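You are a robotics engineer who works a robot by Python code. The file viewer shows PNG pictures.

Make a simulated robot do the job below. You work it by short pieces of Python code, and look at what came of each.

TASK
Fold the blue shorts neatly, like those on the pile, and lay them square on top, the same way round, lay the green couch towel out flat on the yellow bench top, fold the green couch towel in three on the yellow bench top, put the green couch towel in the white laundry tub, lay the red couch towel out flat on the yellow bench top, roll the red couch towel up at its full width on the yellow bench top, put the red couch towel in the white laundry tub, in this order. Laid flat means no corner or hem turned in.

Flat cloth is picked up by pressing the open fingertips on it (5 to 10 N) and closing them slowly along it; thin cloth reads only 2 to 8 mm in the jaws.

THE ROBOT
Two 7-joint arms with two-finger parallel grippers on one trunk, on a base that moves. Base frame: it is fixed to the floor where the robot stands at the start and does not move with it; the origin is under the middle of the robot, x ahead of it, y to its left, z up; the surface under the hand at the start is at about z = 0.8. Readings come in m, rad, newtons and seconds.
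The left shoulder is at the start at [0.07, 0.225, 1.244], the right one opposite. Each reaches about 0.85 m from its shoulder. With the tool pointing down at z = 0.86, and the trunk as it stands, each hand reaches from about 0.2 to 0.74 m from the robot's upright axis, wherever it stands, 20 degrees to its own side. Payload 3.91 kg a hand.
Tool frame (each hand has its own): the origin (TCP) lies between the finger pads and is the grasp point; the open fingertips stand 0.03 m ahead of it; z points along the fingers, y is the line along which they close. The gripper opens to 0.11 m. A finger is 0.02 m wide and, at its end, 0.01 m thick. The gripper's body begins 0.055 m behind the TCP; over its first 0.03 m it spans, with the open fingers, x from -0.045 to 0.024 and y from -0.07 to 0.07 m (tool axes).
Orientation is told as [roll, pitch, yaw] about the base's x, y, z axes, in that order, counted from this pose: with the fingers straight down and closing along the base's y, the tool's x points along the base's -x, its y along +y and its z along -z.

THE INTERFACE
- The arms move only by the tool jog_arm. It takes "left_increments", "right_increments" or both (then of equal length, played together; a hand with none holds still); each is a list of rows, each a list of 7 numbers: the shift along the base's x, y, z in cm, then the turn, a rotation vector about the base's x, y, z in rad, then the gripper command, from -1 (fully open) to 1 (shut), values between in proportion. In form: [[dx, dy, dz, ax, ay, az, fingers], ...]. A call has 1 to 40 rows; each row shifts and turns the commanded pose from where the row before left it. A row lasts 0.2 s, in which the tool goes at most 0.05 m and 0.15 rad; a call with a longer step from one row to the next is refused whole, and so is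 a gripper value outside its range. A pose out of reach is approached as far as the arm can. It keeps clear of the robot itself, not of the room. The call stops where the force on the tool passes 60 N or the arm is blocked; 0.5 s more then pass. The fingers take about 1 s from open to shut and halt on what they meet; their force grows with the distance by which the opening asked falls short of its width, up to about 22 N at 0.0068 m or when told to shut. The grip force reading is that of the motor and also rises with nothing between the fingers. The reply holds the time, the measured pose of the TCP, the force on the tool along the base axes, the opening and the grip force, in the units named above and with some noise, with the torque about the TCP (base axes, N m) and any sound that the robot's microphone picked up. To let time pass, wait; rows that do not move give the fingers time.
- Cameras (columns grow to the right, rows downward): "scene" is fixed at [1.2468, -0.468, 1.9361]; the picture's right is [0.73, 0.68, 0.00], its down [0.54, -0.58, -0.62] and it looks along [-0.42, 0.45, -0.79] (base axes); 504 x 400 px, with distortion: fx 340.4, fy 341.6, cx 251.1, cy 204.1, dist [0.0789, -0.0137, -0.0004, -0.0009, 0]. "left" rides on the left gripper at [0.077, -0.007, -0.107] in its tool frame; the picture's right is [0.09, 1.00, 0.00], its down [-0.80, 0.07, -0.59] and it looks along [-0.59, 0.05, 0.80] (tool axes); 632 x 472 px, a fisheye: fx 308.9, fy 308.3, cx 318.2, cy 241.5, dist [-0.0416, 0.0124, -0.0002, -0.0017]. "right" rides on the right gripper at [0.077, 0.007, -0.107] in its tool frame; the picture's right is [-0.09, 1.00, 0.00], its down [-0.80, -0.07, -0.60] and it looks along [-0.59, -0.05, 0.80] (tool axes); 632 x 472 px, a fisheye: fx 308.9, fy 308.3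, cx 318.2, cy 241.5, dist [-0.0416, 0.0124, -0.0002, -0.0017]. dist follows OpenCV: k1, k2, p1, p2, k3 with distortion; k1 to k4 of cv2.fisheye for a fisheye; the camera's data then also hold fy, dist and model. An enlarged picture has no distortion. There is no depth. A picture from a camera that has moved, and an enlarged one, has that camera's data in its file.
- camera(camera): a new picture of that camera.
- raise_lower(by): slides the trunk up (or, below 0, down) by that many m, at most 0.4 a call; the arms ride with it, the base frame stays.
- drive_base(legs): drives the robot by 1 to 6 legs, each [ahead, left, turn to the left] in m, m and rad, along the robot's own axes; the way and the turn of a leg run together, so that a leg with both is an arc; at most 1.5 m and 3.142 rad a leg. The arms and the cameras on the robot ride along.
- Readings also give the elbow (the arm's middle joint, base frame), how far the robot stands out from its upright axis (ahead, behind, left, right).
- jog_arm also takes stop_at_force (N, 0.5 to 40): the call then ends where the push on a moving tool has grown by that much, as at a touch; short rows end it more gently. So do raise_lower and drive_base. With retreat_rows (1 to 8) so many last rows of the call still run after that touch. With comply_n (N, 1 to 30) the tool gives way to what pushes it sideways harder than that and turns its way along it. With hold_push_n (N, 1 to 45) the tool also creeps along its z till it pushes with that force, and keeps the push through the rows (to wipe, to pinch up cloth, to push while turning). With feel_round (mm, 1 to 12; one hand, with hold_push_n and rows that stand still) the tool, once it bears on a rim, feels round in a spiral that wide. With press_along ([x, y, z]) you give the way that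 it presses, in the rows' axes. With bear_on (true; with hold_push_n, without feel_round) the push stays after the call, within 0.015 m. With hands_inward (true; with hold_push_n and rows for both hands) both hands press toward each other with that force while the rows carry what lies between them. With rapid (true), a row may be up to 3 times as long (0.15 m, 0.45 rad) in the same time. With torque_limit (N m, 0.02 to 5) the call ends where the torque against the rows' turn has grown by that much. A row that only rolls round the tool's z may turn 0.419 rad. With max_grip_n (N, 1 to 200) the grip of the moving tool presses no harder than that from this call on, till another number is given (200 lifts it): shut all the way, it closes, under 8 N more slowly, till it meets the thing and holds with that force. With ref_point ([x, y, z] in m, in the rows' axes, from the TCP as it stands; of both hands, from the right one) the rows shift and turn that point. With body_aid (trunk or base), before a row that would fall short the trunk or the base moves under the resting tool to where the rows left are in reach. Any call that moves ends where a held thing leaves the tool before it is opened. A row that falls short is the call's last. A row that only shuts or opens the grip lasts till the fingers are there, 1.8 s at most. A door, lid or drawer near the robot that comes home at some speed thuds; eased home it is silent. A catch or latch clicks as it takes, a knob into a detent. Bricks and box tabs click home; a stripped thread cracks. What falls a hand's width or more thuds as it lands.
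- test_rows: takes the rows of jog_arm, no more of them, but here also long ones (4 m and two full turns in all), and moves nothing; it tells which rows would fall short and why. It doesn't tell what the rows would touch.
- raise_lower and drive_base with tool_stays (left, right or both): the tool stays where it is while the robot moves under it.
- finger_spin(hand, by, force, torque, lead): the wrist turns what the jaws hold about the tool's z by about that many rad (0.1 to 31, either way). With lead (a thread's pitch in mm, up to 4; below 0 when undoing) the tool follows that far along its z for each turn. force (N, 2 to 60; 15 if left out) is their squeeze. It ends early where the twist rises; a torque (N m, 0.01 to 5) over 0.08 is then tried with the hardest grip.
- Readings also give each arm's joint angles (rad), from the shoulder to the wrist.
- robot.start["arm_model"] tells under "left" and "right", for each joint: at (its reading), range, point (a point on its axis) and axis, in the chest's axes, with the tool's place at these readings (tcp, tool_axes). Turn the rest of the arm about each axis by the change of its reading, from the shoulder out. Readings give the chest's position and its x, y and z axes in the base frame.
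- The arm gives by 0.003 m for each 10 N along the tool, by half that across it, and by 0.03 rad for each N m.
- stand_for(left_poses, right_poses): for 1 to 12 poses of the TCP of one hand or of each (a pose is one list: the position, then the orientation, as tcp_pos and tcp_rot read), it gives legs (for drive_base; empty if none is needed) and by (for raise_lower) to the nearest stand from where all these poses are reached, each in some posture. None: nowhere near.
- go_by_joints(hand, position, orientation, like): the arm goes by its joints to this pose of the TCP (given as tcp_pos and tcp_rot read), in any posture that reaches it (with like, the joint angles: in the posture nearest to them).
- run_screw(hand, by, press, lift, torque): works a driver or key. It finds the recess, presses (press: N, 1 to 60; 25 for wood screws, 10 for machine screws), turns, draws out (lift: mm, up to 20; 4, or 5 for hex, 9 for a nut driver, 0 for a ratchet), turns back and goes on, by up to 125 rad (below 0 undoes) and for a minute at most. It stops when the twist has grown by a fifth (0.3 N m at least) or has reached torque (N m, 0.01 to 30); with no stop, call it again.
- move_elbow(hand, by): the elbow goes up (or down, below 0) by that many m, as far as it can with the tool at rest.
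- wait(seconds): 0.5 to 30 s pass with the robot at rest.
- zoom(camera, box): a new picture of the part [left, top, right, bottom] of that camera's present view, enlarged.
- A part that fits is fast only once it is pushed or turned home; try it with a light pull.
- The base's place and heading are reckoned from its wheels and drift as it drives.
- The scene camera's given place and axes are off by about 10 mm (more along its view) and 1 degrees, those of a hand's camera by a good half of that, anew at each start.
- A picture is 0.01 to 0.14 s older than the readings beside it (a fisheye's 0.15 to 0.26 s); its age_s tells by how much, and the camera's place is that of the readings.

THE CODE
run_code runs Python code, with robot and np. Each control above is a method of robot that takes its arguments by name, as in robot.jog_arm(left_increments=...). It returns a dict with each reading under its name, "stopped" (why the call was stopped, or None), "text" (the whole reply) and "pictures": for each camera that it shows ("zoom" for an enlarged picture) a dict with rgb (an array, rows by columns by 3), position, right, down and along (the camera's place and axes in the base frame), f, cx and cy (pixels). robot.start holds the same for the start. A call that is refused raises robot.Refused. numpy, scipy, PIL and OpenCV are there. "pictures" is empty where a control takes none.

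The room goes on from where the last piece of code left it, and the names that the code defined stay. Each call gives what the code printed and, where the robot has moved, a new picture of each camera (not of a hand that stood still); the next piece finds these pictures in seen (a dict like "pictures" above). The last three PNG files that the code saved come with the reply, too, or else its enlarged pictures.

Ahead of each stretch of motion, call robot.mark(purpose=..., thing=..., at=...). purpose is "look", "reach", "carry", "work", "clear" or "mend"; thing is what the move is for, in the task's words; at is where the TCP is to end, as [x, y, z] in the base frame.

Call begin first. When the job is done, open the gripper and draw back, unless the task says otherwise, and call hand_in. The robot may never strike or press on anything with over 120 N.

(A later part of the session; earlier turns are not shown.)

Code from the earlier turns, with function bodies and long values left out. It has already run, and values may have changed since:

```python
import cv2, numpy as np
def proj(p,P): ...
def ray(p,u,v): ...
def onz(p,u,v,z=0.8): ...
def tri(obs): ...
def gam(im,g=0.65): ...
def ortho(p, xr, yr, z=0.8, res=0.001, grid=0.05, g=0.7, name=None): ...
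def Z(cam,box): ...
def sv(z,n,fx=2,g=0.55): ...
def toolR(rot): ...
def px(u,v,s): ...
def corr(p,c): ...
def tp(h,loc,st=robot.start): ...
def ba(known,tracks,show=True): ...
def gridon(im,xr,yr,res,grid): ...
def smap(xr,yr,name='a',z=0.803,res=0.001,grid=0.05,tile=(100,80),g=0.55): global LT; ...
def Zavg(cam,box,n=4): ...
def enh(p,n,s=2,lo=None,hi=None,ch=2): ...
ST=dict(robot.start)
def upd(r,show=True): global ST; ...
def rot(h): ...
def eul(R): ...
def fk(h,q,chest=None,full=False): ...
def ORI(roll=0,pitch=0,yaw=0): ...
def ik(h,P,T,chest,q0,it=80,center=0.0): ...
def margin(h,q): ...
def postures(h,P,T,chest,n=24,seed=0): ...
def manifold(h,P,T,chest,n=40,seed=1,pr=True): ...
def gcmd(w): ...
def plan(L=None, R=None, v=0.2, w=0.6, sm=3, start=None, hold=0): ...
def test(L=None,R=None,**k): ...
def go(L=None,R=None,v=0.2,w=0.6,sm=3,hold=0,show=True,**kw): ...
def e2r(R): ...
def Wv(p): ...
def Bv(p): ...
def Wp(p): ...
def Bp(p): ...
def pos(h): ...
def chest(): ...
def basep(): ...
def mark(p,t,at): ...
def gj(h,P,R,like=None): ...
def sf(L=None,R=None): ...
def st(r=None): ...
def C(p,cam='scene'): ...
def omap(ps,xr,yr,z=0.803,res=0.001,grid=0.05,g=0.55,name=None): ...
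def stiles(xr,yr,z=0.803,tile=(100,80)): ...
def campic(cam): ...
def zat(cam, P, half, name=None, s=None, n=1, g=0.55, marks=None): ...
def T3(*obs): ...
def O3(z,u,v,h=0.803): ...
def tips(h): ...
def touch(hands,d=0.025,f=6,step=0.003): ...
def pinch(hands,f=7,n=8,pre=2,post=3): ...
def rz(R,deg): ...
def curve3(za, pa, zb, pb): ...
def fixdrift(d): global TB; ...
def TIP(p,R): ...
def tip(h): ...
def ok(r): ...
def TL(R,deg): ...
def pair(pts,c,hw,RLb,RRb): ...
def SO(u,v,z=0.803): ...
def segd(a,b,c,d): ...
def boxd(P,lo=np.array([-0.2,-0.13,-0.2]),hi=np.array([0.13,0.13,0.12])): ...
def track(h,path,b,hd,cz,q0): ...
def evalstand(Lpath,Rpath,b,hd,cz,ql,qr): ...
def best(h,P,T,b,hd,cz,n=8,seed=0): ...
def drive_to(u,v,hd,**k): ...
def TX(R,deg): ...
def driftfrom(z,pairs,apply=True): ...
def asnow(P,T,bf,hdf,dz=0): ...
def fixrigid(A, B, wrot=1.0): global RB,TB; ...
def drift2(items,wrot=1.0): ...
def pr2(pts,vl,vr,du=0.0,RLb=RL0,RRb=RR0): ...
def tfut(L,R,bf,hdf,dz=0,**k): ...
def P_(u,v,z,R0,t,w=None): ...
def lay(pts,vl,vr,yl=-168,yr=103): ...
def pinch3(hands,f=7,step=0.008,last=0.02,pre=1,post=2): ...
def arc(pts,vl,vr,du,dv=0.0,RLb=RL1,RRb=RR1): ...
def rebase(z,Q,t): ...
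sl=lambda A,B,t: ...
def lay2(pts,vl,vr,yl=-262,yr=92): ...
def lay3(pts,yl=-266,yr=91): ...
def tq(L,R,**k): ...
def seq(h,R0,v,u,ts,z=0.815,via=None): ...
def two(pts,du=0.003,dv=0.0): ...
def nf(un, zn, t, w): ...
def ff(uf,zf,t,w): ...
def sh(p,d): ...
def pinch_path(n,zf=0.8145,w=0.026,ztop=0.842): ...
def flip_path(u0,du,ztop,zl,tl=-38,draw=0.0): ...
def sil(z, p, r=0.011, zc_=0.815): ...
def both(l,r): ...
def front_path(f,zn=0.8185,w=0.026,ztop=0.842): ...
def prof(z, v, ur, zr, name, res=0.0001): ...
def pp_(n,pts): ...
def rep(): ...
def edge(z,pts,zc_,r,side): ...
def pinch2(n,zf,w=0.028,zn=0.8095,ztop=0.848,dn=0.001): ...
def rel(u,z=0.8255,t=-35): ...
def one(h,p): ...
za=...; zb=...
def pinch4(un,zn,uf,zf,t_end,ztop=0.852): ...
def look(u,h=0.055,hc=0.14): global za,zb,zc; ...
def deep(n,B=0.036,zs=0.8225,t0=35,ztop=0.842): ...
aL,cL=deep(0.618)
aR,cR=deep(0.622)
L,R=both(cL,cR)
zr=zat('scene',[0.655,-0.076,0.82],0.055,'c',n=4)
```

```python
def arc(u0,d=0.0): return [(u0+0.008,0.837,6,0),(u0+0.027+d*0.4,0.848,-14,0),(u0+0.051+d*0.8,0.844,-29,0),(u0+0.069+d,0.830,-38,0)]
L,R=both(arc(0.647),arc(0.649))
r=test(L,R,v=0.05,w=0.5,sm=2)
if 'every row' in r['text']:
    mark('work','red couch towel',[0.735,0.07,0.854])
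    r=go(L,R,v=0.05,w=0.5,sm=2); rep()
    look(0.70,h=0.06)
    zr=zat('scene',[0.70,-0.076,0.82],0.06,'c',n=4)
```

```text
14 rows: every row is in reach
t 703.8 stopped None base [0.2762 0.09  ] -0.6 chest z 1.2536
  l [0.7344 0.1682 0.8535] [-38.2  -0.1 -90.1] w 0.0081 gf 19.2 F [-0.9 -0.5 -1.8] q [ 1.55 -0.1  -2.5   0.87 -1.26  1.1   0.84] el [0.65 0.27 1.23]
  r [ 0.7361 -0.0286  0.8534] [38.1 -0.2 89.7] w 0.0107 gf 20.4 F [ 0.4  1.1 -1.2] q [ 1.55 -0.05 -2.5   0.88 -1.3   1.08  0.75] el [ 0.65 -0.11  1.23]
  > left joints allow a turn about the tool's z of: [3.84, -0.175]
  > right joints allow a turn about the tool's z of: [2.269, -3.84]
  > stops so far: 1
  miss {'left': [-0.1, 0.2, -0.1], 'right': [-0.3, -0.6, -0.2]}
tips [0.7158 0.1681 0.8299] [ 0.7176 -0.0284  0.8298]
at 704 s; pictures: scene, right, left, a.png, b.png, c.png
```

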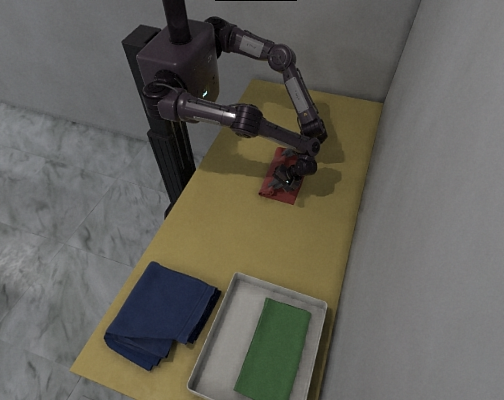

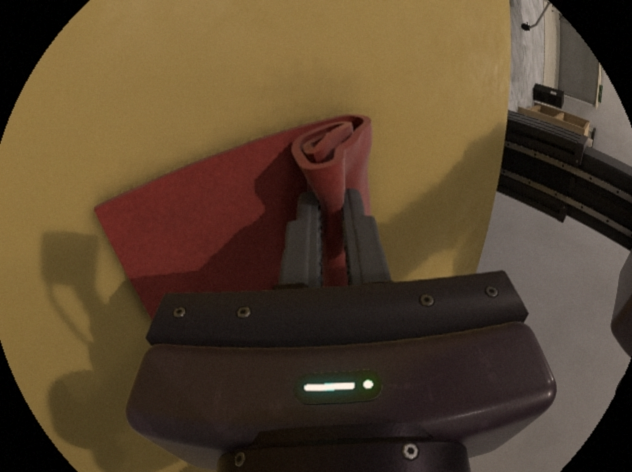

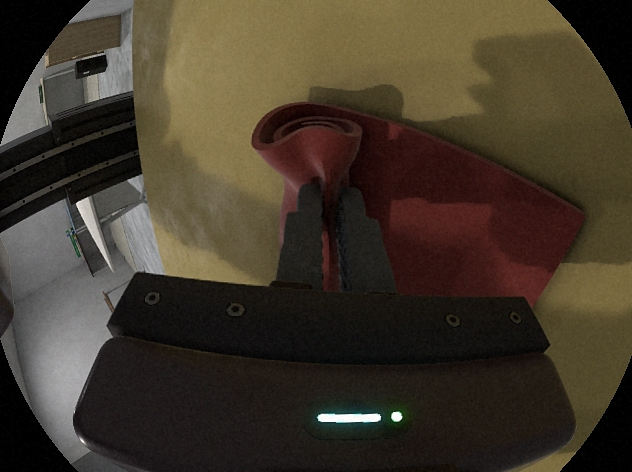

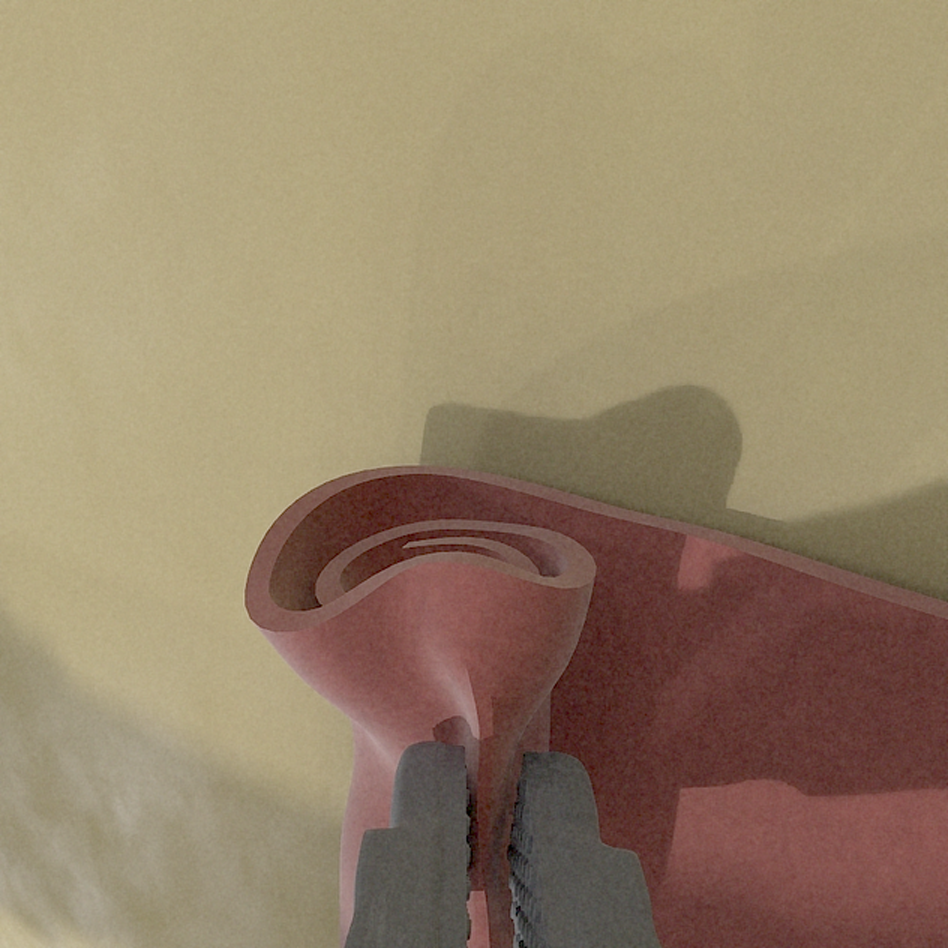

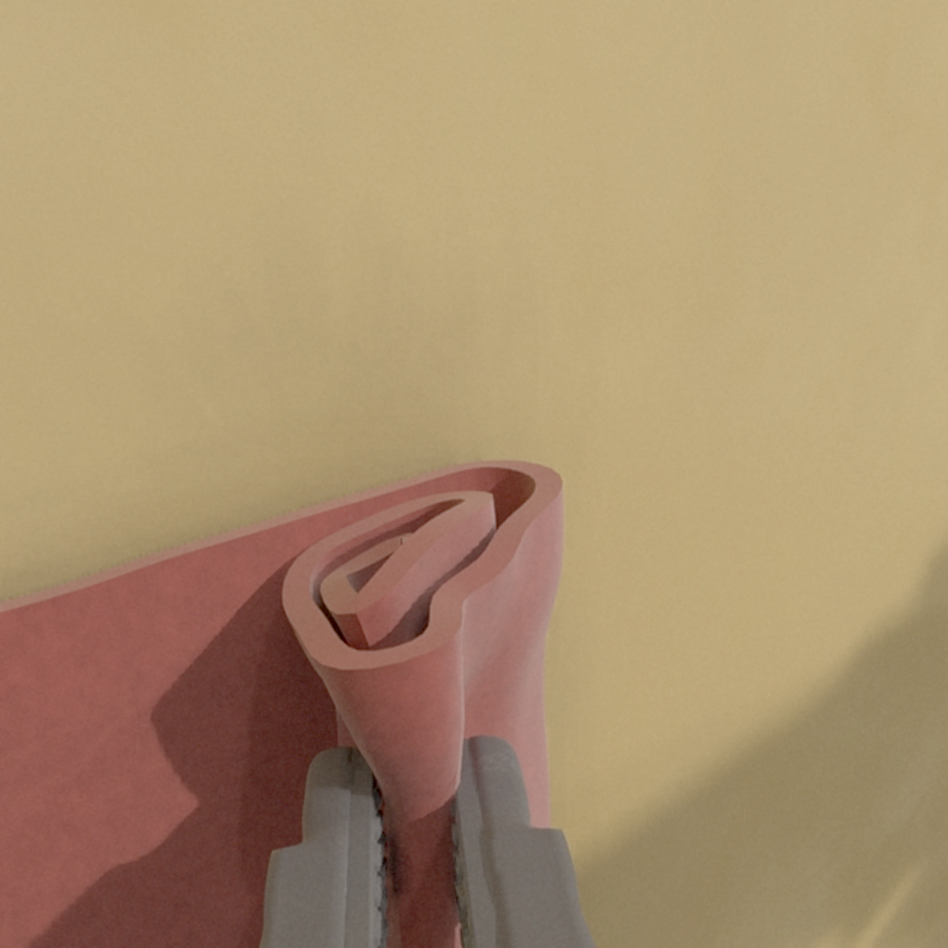

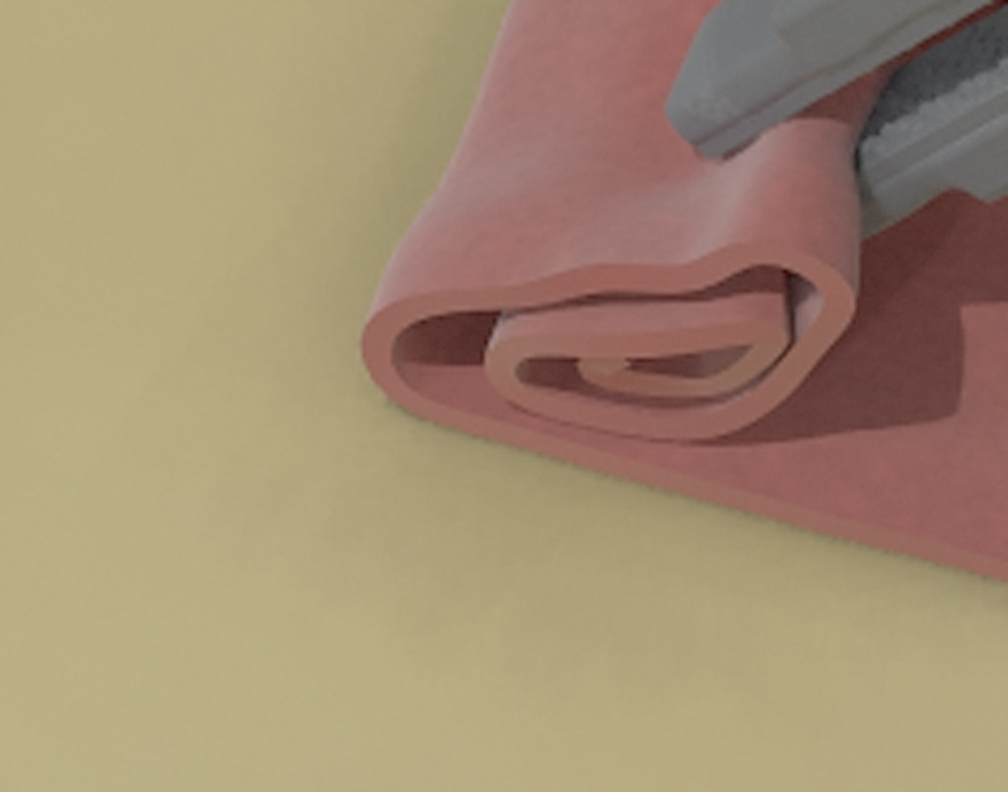

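```python
prof(zr,-0.078,(0.64,0.75),(0.795,0.86),'a')
smap((0.60,0.89),(-0.12,0.24),'c',z=0.815,res=0.0006)
print(edge(za,[(345,800),(342,900)],0.812,0.009,1),edge(zb,[(545,700),(548,800),(563,500)],0.812,0.009,1))
def fp(cam,x,y,h=0.8065):
    p=campic(cam); return p
```

```text
[[0.6631, 0.141], [0.6628, 0.113]] [[0.6656, -0.022], [0.6647, 0.001], [0.6609, -0.06]]
at 704 s; pictures: a.png, c.png
```

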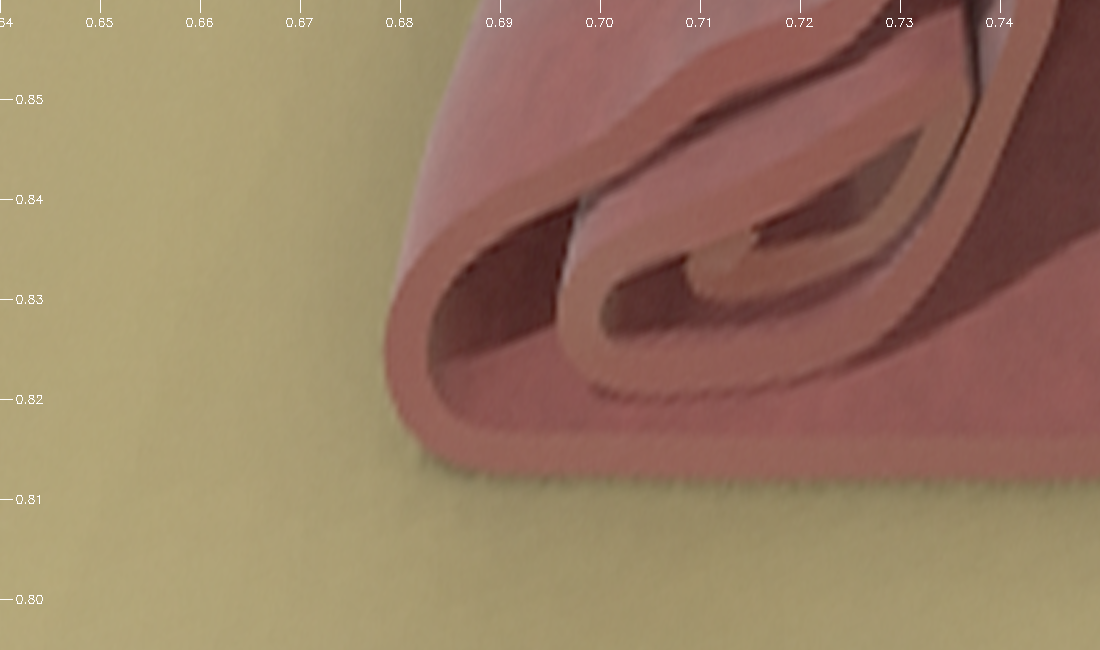

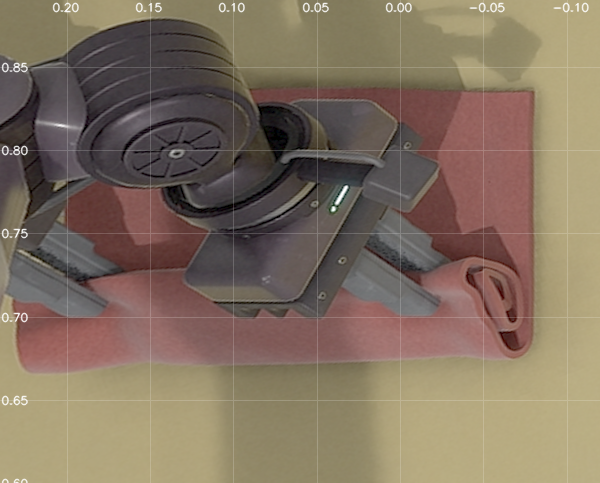

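```python
p=[(0.708,0.842,-38,0),(0.690,0.849,-38,0),(0.645,0.849,-38,0),(0.645,0.843,-38,0),(0.663,0.830,-38,0)]
L,R=both(p,p)
r=test(L,R,v=0.06,w=0.5,sm=2)
if 'every row' in r['text']:
    mark('work','red couch towel',[0.682,0.07,0.854])
    r=go(L,R,v=0.06,w=0.5,sm=2); rep()
    look(0.65,h=0.06)
    zr=zat('scene',[0.65,-0.076,0.82],0.06,'c',n=4)
    smap((0.56,0.85),(-0.12,0.24),'b',z=0.815,res=0.0006)
```

```text
11 rows: every row is in reach
t 707.0 stopped None base [0.2762 0.09  ] -0.6 chest z 1.2519
  l [0.6823 0.1679 0.8542] [-38.3  -0.1 -90. ] w 0.0081 gf 19.2 F [-2.2  1.2 -2.1] q [ 1.57  0.11 -2.25  1.21 -1.26  0.82  1.  ] el [0.65 0.33 1.24]
  r [ 0.6824 -0.0283  0.8531] [38.3  0.4 90.2] w 0.0107 gf 20.2 F [ 0.3  0.2 -0.9] q [ 1.6   0.14 -2.32  1.24 -1.24  0.83  0.96] el [ 0.64 -0.17  1.25]
  > left joints allow a turn about the tool's z of: [4.189, -2.094]
  > right joints allow a turn about the tool's z of: [2.094, -4.189]
  > stops so far: 1
  miss {'left': [0.8, -0.1, 0.6], 'right': [1.0, -0.3, -0.5]}
tips [0.6637 0.1679 0.8306] [ 0.6639 -0.0285  0.8295]
at 707 s; pictures: scene, right, left, a.png, c.png, b.png
```

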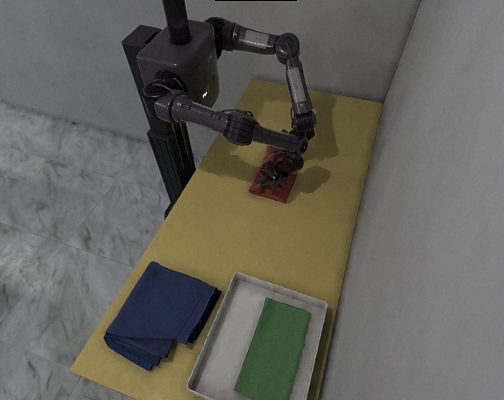

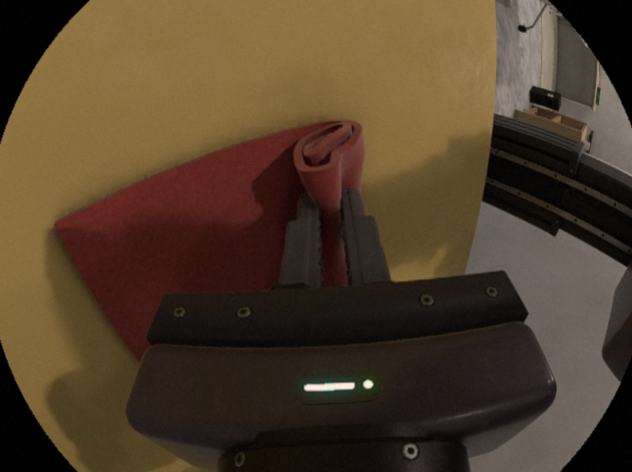

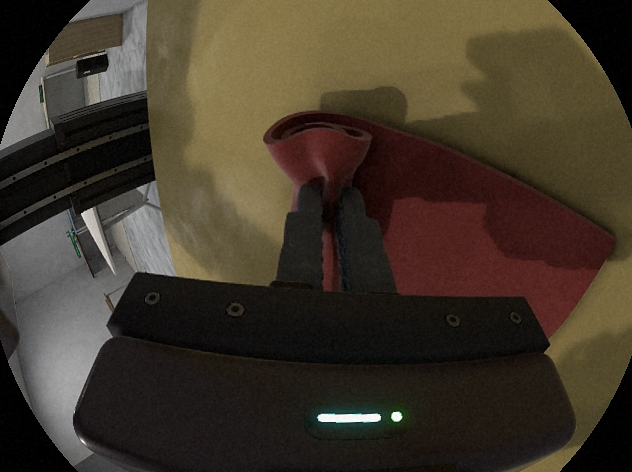

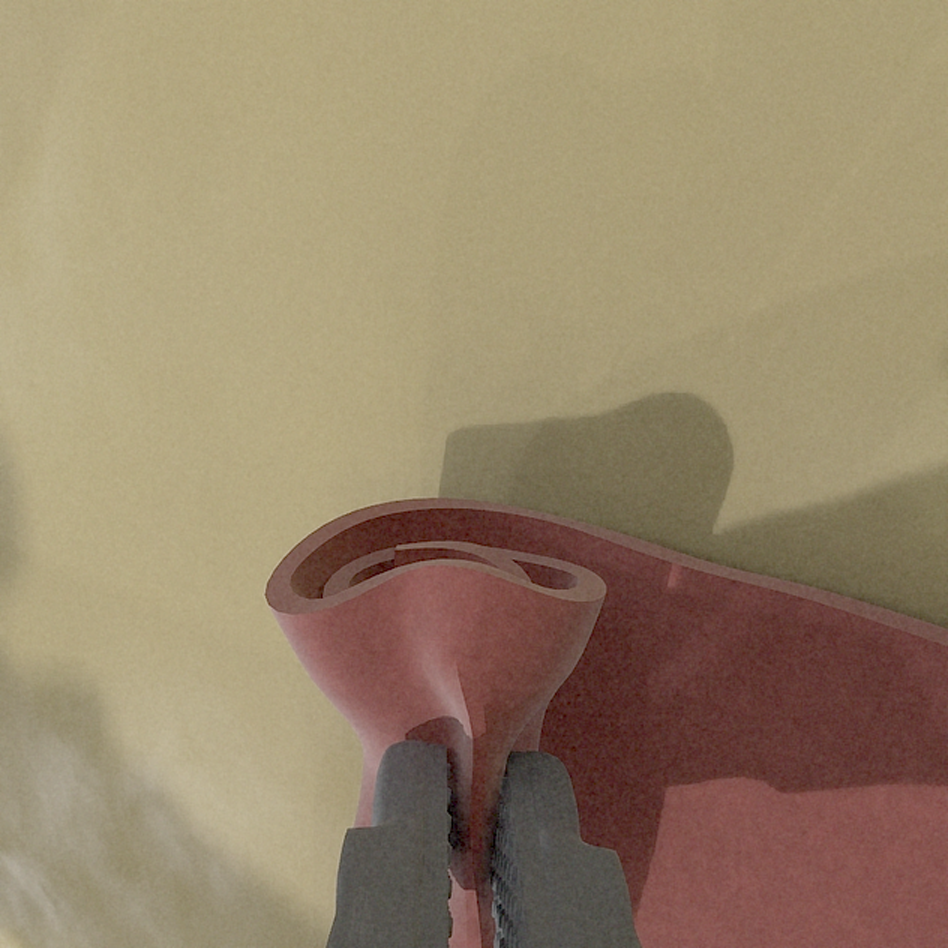

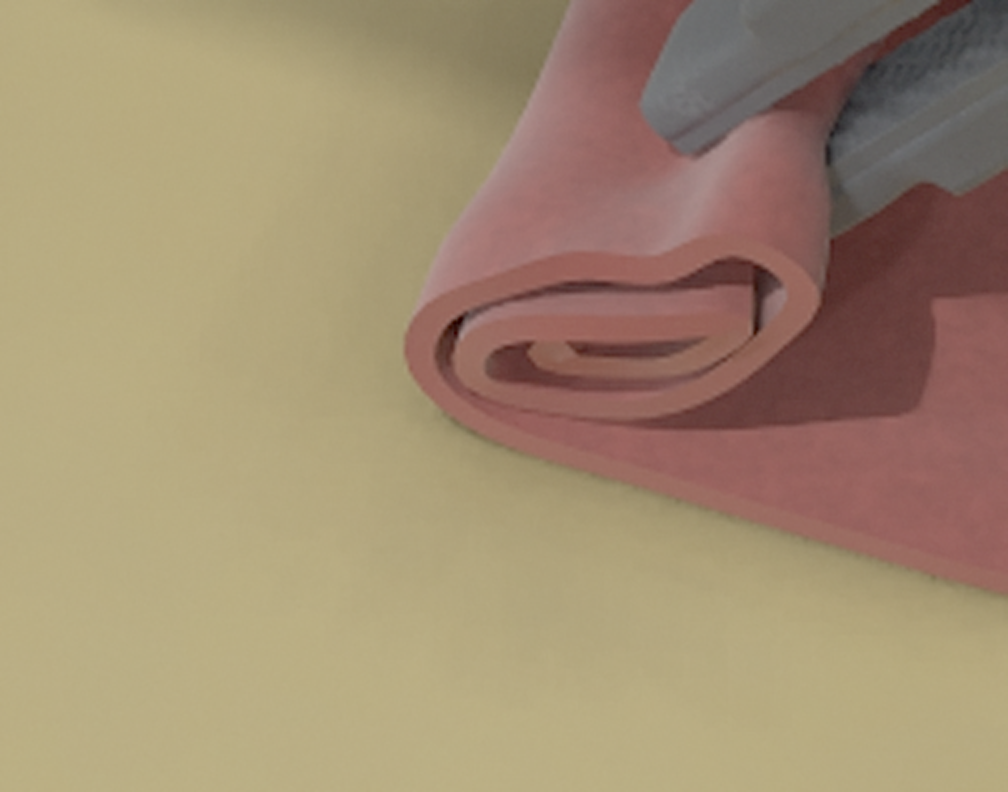

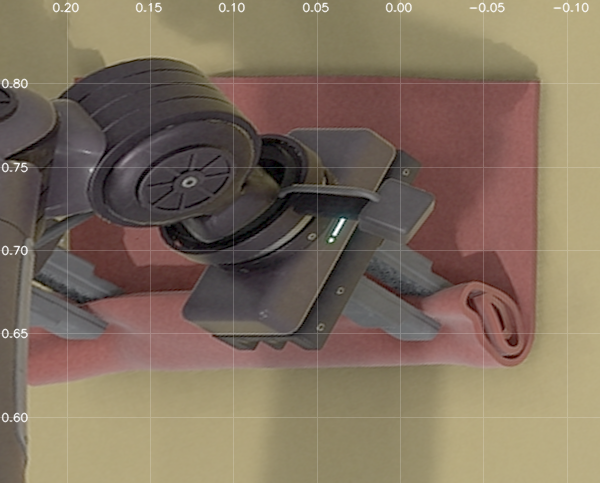

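```python
def back(u,z,n,t=-38):
    a=np.radians(t); uf=u+0.0045*np.cos(a); zf=z+0.0045*np.sin(a)
    p1=[ff(uf+0.003,zf-0.001,t,0.026)]
    p2=[(u+0.008,z+0.020,t+10,0.034),(u-0.006,z+0.034,-5,0.042),nf(n-0.004,0.848,28,0.046)]
    return p1,p2
p1,p2=back(0.6635,0.830,0.622)
mark('reach','red couch towel',[0.625,0.168,0.885])
r=go(L=one('left',p1),v=0.03,sm=1,hold=1,show=False)
r=go(L=one('left',p2),v=0.08,w=0.65,sm=2); rep()
za=zat('left',[0.645,0.19,0.82],0.06,'a',n=1)
smap((0.56,0.85),(-0.12,0.24),'b',z=0.815,res=0.0006)
```

```text
t 710.1 stopped None base [0.2762 0.09  ] -0.6 chest z 1.2523
  l [0.6246 0.1675 0.8859] [ 27.9   0.  -89.6] w 0.0442 gf 0.0 F [2.  0.4 0.1] q [ 1.7   0.23 -2.21  2.26 -1.23 -0.72  2.04] el [0.65 0.36 1.28]
  r [ 0.6822 -0.0285  0.8532] [38.3  0.4 90.2] w 0.0107 gf 20.7 F [-0.8  1.9 -0.3] q [ 1.6   0.14 -2.32  1.23 -1.24  0.83  0.96] el [ 0.65 -0.17  1.25]
  > left joints allow a turn about the tool's z of: [3.316, -1.047]
  > stops so far: 1
  miss {'left': [0.4, -0.5, 0.6]}
tips [0.6386 0.1676 0.8594] [ 0.6636 -0.0287  0.8296]
at 710 s; pictures: scene, left, a.png, b.png
```

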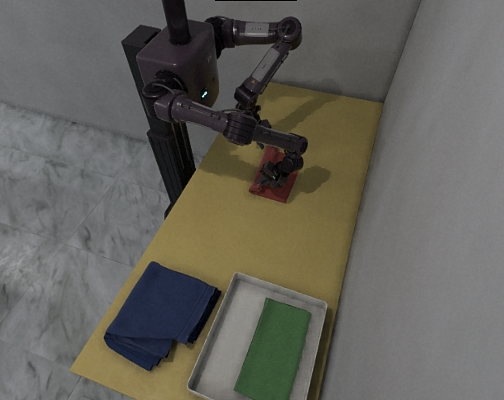

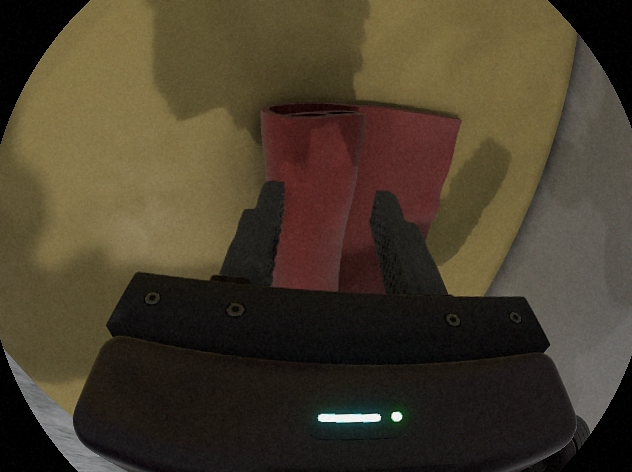

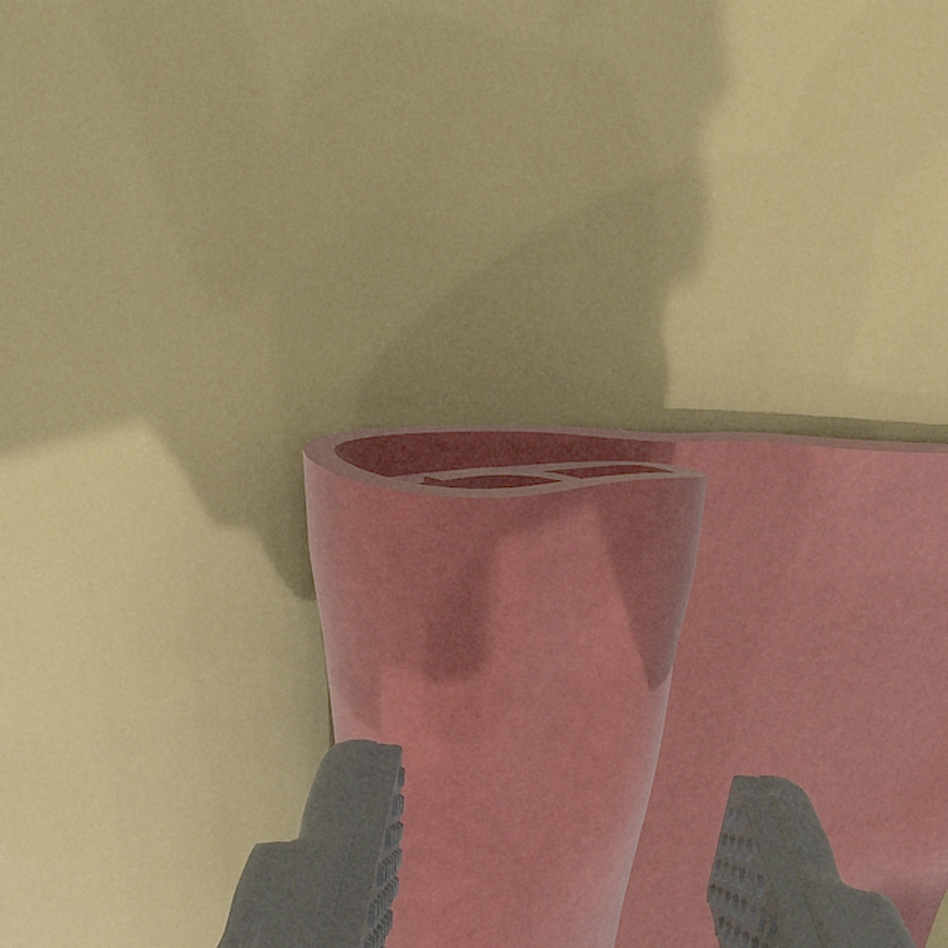

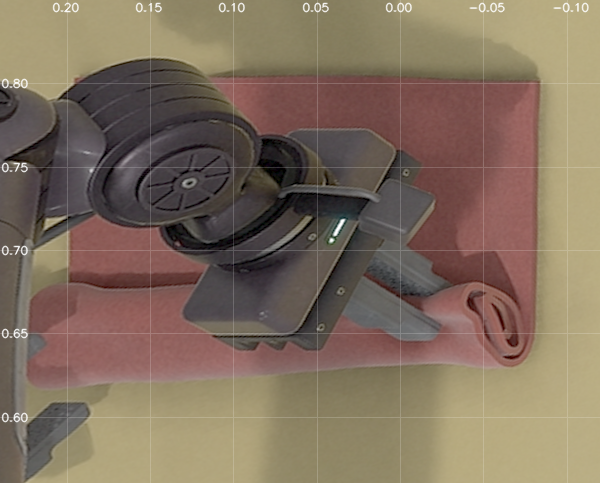

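```python
print('nose',edge(za,[(305,460),(318,600),(335,730)],0.816,0.012,1))
print('front',edge(za,[(704,490),(672,680),(640,830)],0.826,0.014,-1))
print('hem', [O3(za,x,y,0.805).round(4) for x,y in[(700,435),(940,443)]])
zs=zat('scene',[0.65,0.17,0.82],0.06,'c',n=4)
```

```text
nose [[0.6169, 0.205], [0.6184, 0.185], [0.6209, 0.164]]
front [[0.6835, 0.202], [0.6842, 0.17], [0.6831, 0.14]]
hem [array([0.6931, 0.2057, 0.805 ]), array([0.7525, 0.2042, 0.805 ])]
at 710 s; pictures: c.png
```

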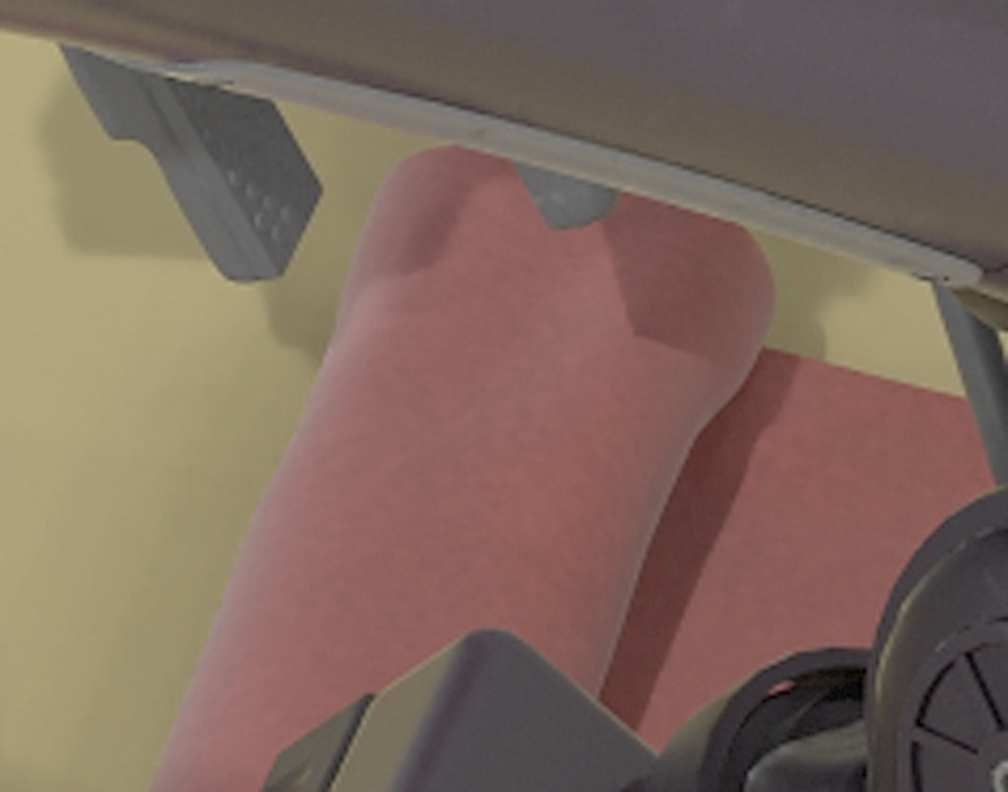

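```python
aL,cL=deep(0.6205,B=0.037,zs=0.8235)
r=go(L=one('left',aL[1:]),v=0.07,w=0.6,sm=2,show=False)
mark('work','red couch towel',[0.637,0.168,0.85])
r=go(L=one('left',cL),v=0.025,w=0.4,sm=1,hold=3); rep()
za=zat('left',[0.645,0.19,0.82],0.06,'a',n=1)
if ST['left_grip_width']>0.006 and not r['stopped']:
    p1,p2=back(0.6635,0.830,0.626)
    mark('reach','red couch towel',[0.628,-0.028,0.885])
    r=go(R=one('right',p1),v=0.03,sm=1,hold=1,show=False)
    r=go(R=one('right',p2),v=0.08,w=0.65,sm=2); rep()
    zb=zat('right',[0.645,-0.05,0.82],0.06,'b',n=1)
smap((0.56,0.85),(-0.12,0.24),'c',z=0.815,res=0.0006)
```

```text
t 713.4 stopped None base [0.2762 0.09  ] -0.6 chest z 1.2541
  l [0.6373 0.1685 0.8505] [ 23.9  -0.3 -89.6] w 0.0114 gf 21.9 F [ 1.2 -0.2 -1.5] q [ 1.64  0.29 -2.26  2.15 -1.05 -0.7   1.8 ] el [0.64 0.38 1.26]
  r [ 0.6823 -0.0282  0.8532] [38.3  0.4 90.2] w 0.0107 gf 20.3 F [0.7 1.  0.2] q [ 1.59  0.14 -2.32  1.23 -1.24  0.83  0.96] el [ 0.65 -0.17  1.25]
  > left_mean force: [1.03, 0.26, -1.46]
  > right_mean force: [0.15, 1.31, 0.12]
  > left joints allow a turn about the tool's z of: [5.061, -1.571]
  > stops so far: 1
  miss {'left': [0.0, 0.5, 0.3]}
tips [0.6495 0.1684 0.8231] [ 0.6637 -0.0284  0.8296]
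t 717.0 stopped None base [0.2762 0.09  ] -0.6 chest z 1.2519
  l [0.6373 0.1684 0.8506] [ 23.9  -0.3 -89.6] w 0.0114 gf 21.8 F [ 0.7 -0.2 -0.9] q [ 1.64  0.29 -2.26  2.15 -1.05 -0.7   1.81] el [0.64 0.38 1.26]
  r [ 0.6276 -0.0283  0.8846] [-28.1   0.   89.9] w 0.0455 gf 0.1 F [ 0.   0.5 -0.2] q [ 1.69  0.43 -2.24  2.31 -1.14 -0.8   1.81] el [ 0.62 -0.25  1.27]
  > right joints allow a turn about the tool's z of: [1.396, -5.061]
  > stops so far: 1
  miss {'right': [-0.6, -0.3, -0.7]}
tips [0.6494 0.1683 0.8232] [ 0.6417 -0.0283  0.8581]
at 717 s; pictures: scene, right, left, a.png, b.png, c.png
```

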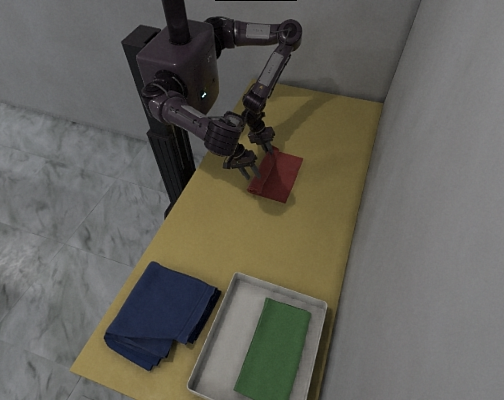

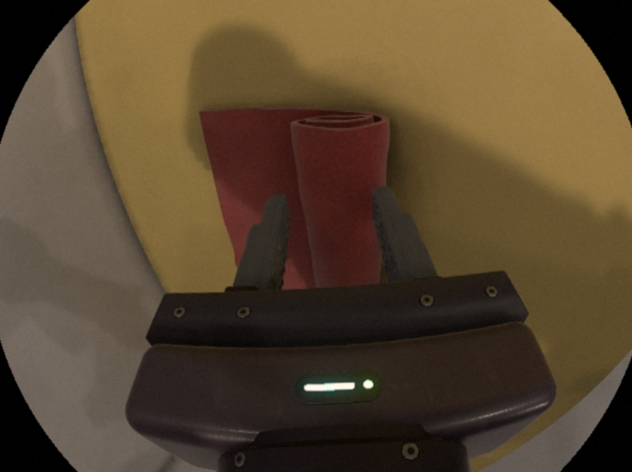

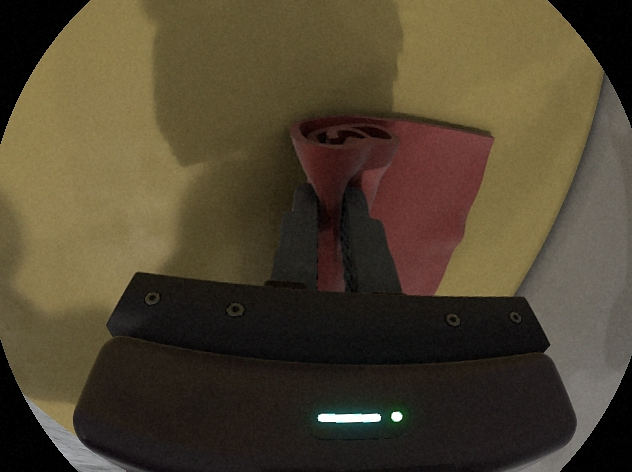

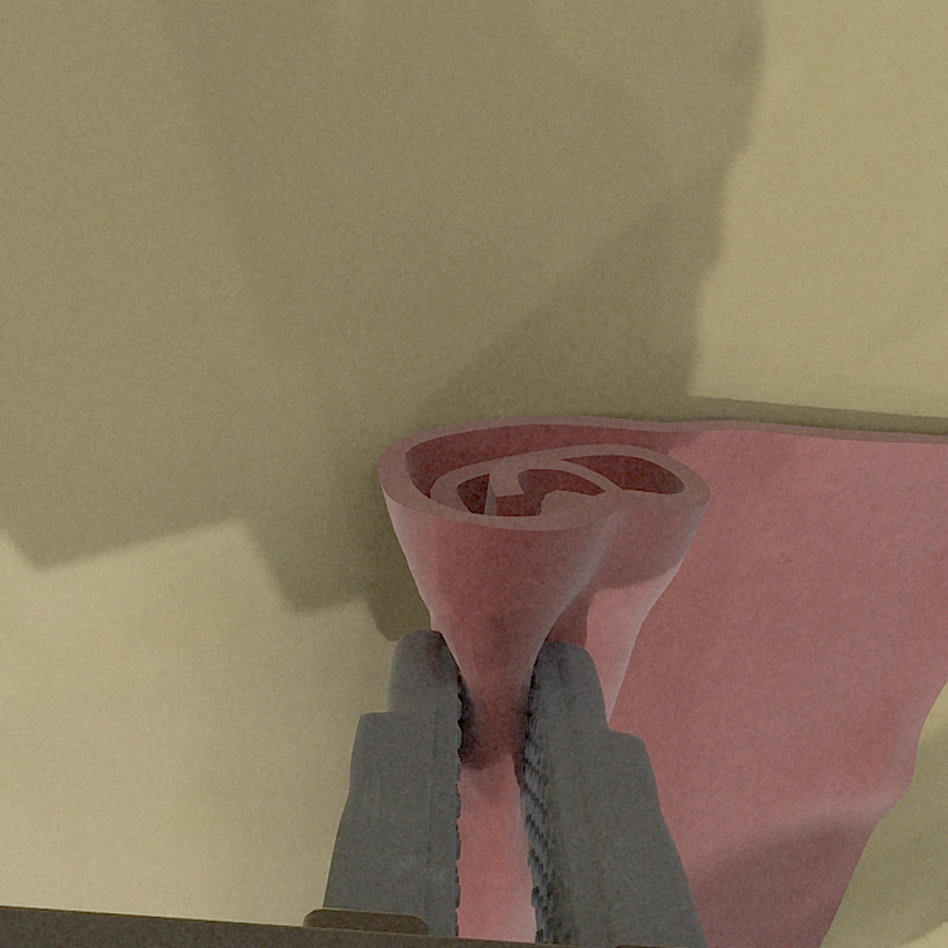

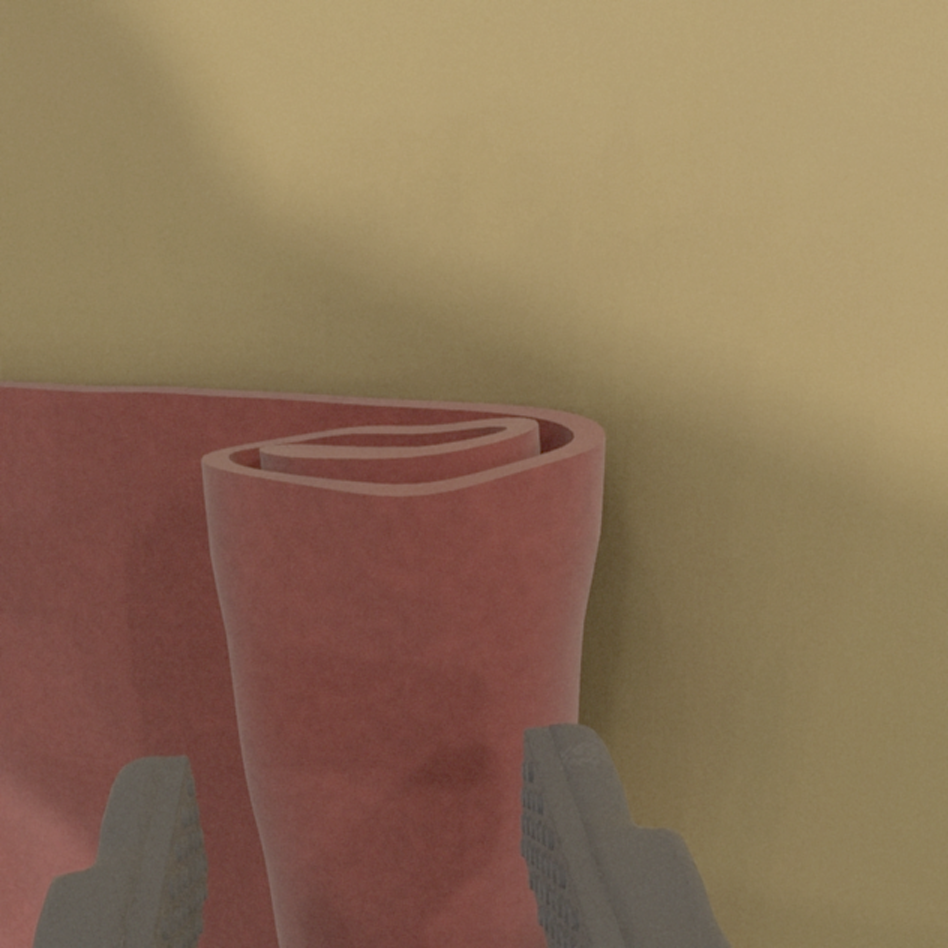

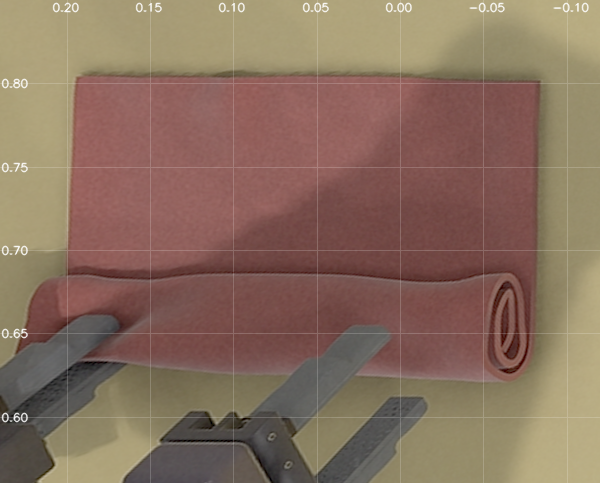

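```python
print('nose',edge(zb,[(605,440),(588,590),(579,710)],0.814,0.011,1))
print('front',edge(zb,[(203,470),(228,630),(250,790)],0.822,0.012,-1))
zr=zat('scene',[0.65,-0.076,0.82],0.055,'c',n=4)
```

```text
nose [[0.6211, -0.067], [0.6226, -0.045], [0.6232, -0.025]]
front [[0.6869, -0.063], [0.6867, -0.036], [0.687, -0.004]]
at 717 s; pictures: c.png
```

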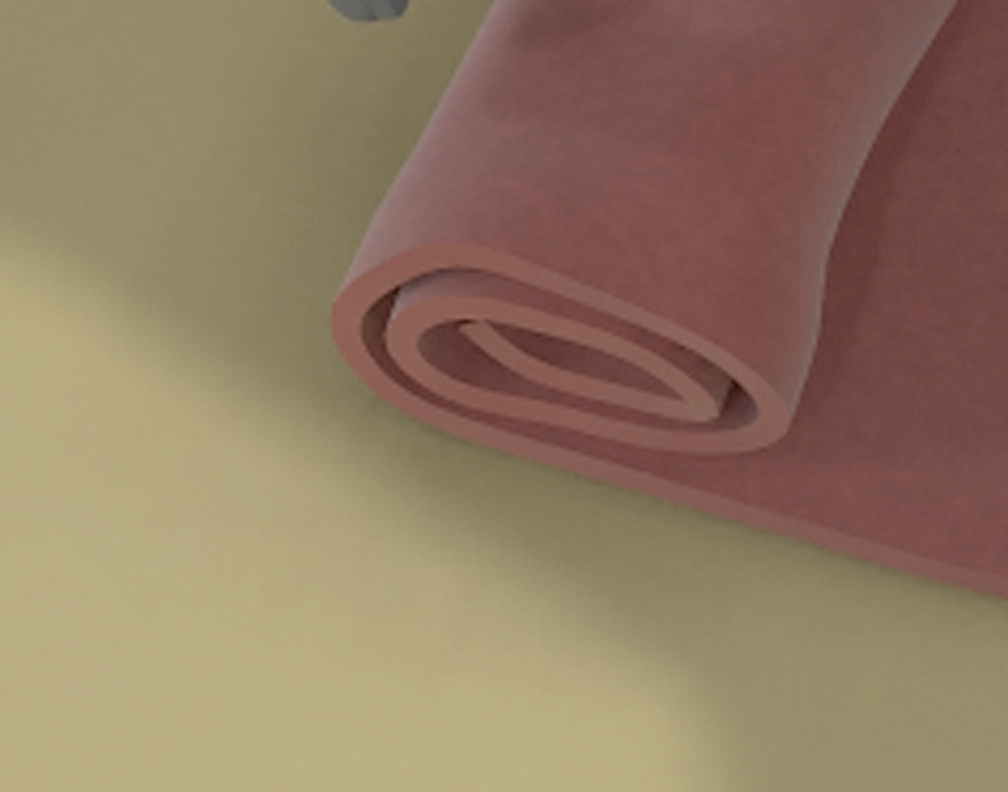

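```python
aR,cR=deep(0.6225,B=0.037,zs=0.8235)
r=go(R=one('right',aR[1:]),v=0.07,w=0.6,sm=2,show=False)
mark('work','red couch towel',[0.639,-0.028,0.85])
r=go(R=one('right',cR),v=0.025,w=0.4,sm=1,hold=3); rep()
zr=zat('scene',[0.65,-0.076,0.82],0.055,'a',n=4)
def wind(u0,ue=0.672): return [(u0+0.005,0.838,6,0),(u0+0.008,0.849,-14,0),(ue-0.018,0.850,-36,0),(ue-0.017,0.843,-39,0),(ue,0.830,-39,0)]
if ST['right_grip_width']>0.006 and not r['stopped']:
    L,R=both(wind(0.6495),wind(0.6515))
    if 'every row' in test(L,R,v=0.05,w=0.5,sm=2)['text']:
        mark('work','red couch towel',[0.691,0.07,0.853])
        r=go(L,R,v=0.05,w=0.5,sm=2); rep()
        zr=zat('scene',[0.655,-0.076,0.82],0.06,'b',n=4)
        smap((0.56,0.85),(-0.12,0.24),'c',z=0.815,res=0.0006)
```

```text
t 722.1 stopped None base [0.2762 0.09  ] -0.6 chest z 1.2538
  l [0.6372 0.1682 0.8505] [ 23.9  -0.3 -89.6] w 0.0114 gf 21.5 F [ 0.2 -1.2 -0.4] q [ 1.64  0.3  -2.26  2.14 -1.05 -0.7   1.8 ] el [0.64 0.38 1.26]
  r [ 0.6388 -0.028   0.85  ] [-24.1  -0.1  90.3] w 0.0122 gf 20.5 F [0.6 0.9 2.6] q [ 1.58  0.51 -2.22  2.19 -1.   -0.78  1.55] el [ 0.61 -0.27  1.24]
  > left_mean force: [0.82, -0.93, -0.27]
  > right_mean force: [-0.48, -0.1, 1.24]
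  > right joints allow a turn about the tool's z of: [1.745, -4.712]
  > stops so far: 1
  miss {'right': [-0.5, -0.0, -0.2]}
tips [0.6493 0.1682 0.8231] [ 0.651  -0.0279  0.8226]
15 rows: every row is in reach
t 726.0 stopped None base [0.2762 0.09  ] -0.6 chest z 1.253
  l [0.6914 0.1677 0.853 ] [-38.6  -0.1 -90.1] w 0.0109 gf 21.0 F [-1.9  0.3 -0.9] q [ 1.56  0.07 -2.28  1.14 -1.28  0.86  0.96] el [0.65 0.32 1.24]
  r [ 0.6912 -0.0278  0.853 ] [39.   0.2 90.1] w 0.0122 gf 19.5 F [-0.2  0.6  0.1] q [ 1.58  0.11 -2.34  1.16 -1.27  0.88  0.91] el [ 0.65 -0.16  1.24]
  > left joints allow a turn about the tool's z of: [4.189, -2.094]
  > right joints allow a turn about the tool's z of: [2.094, -4.014]
  > stops so far: 1
  miss {'left': [0.6, -0.3, -0.3], 'right': [0.3, 0.2, -0.3]}
tips [0.6727 0.1676 0.8296] [ 0.6723 -0.0279  0.8297]
at 727 s; pictures: scene, right, left, a.png, b.png, c.png
```

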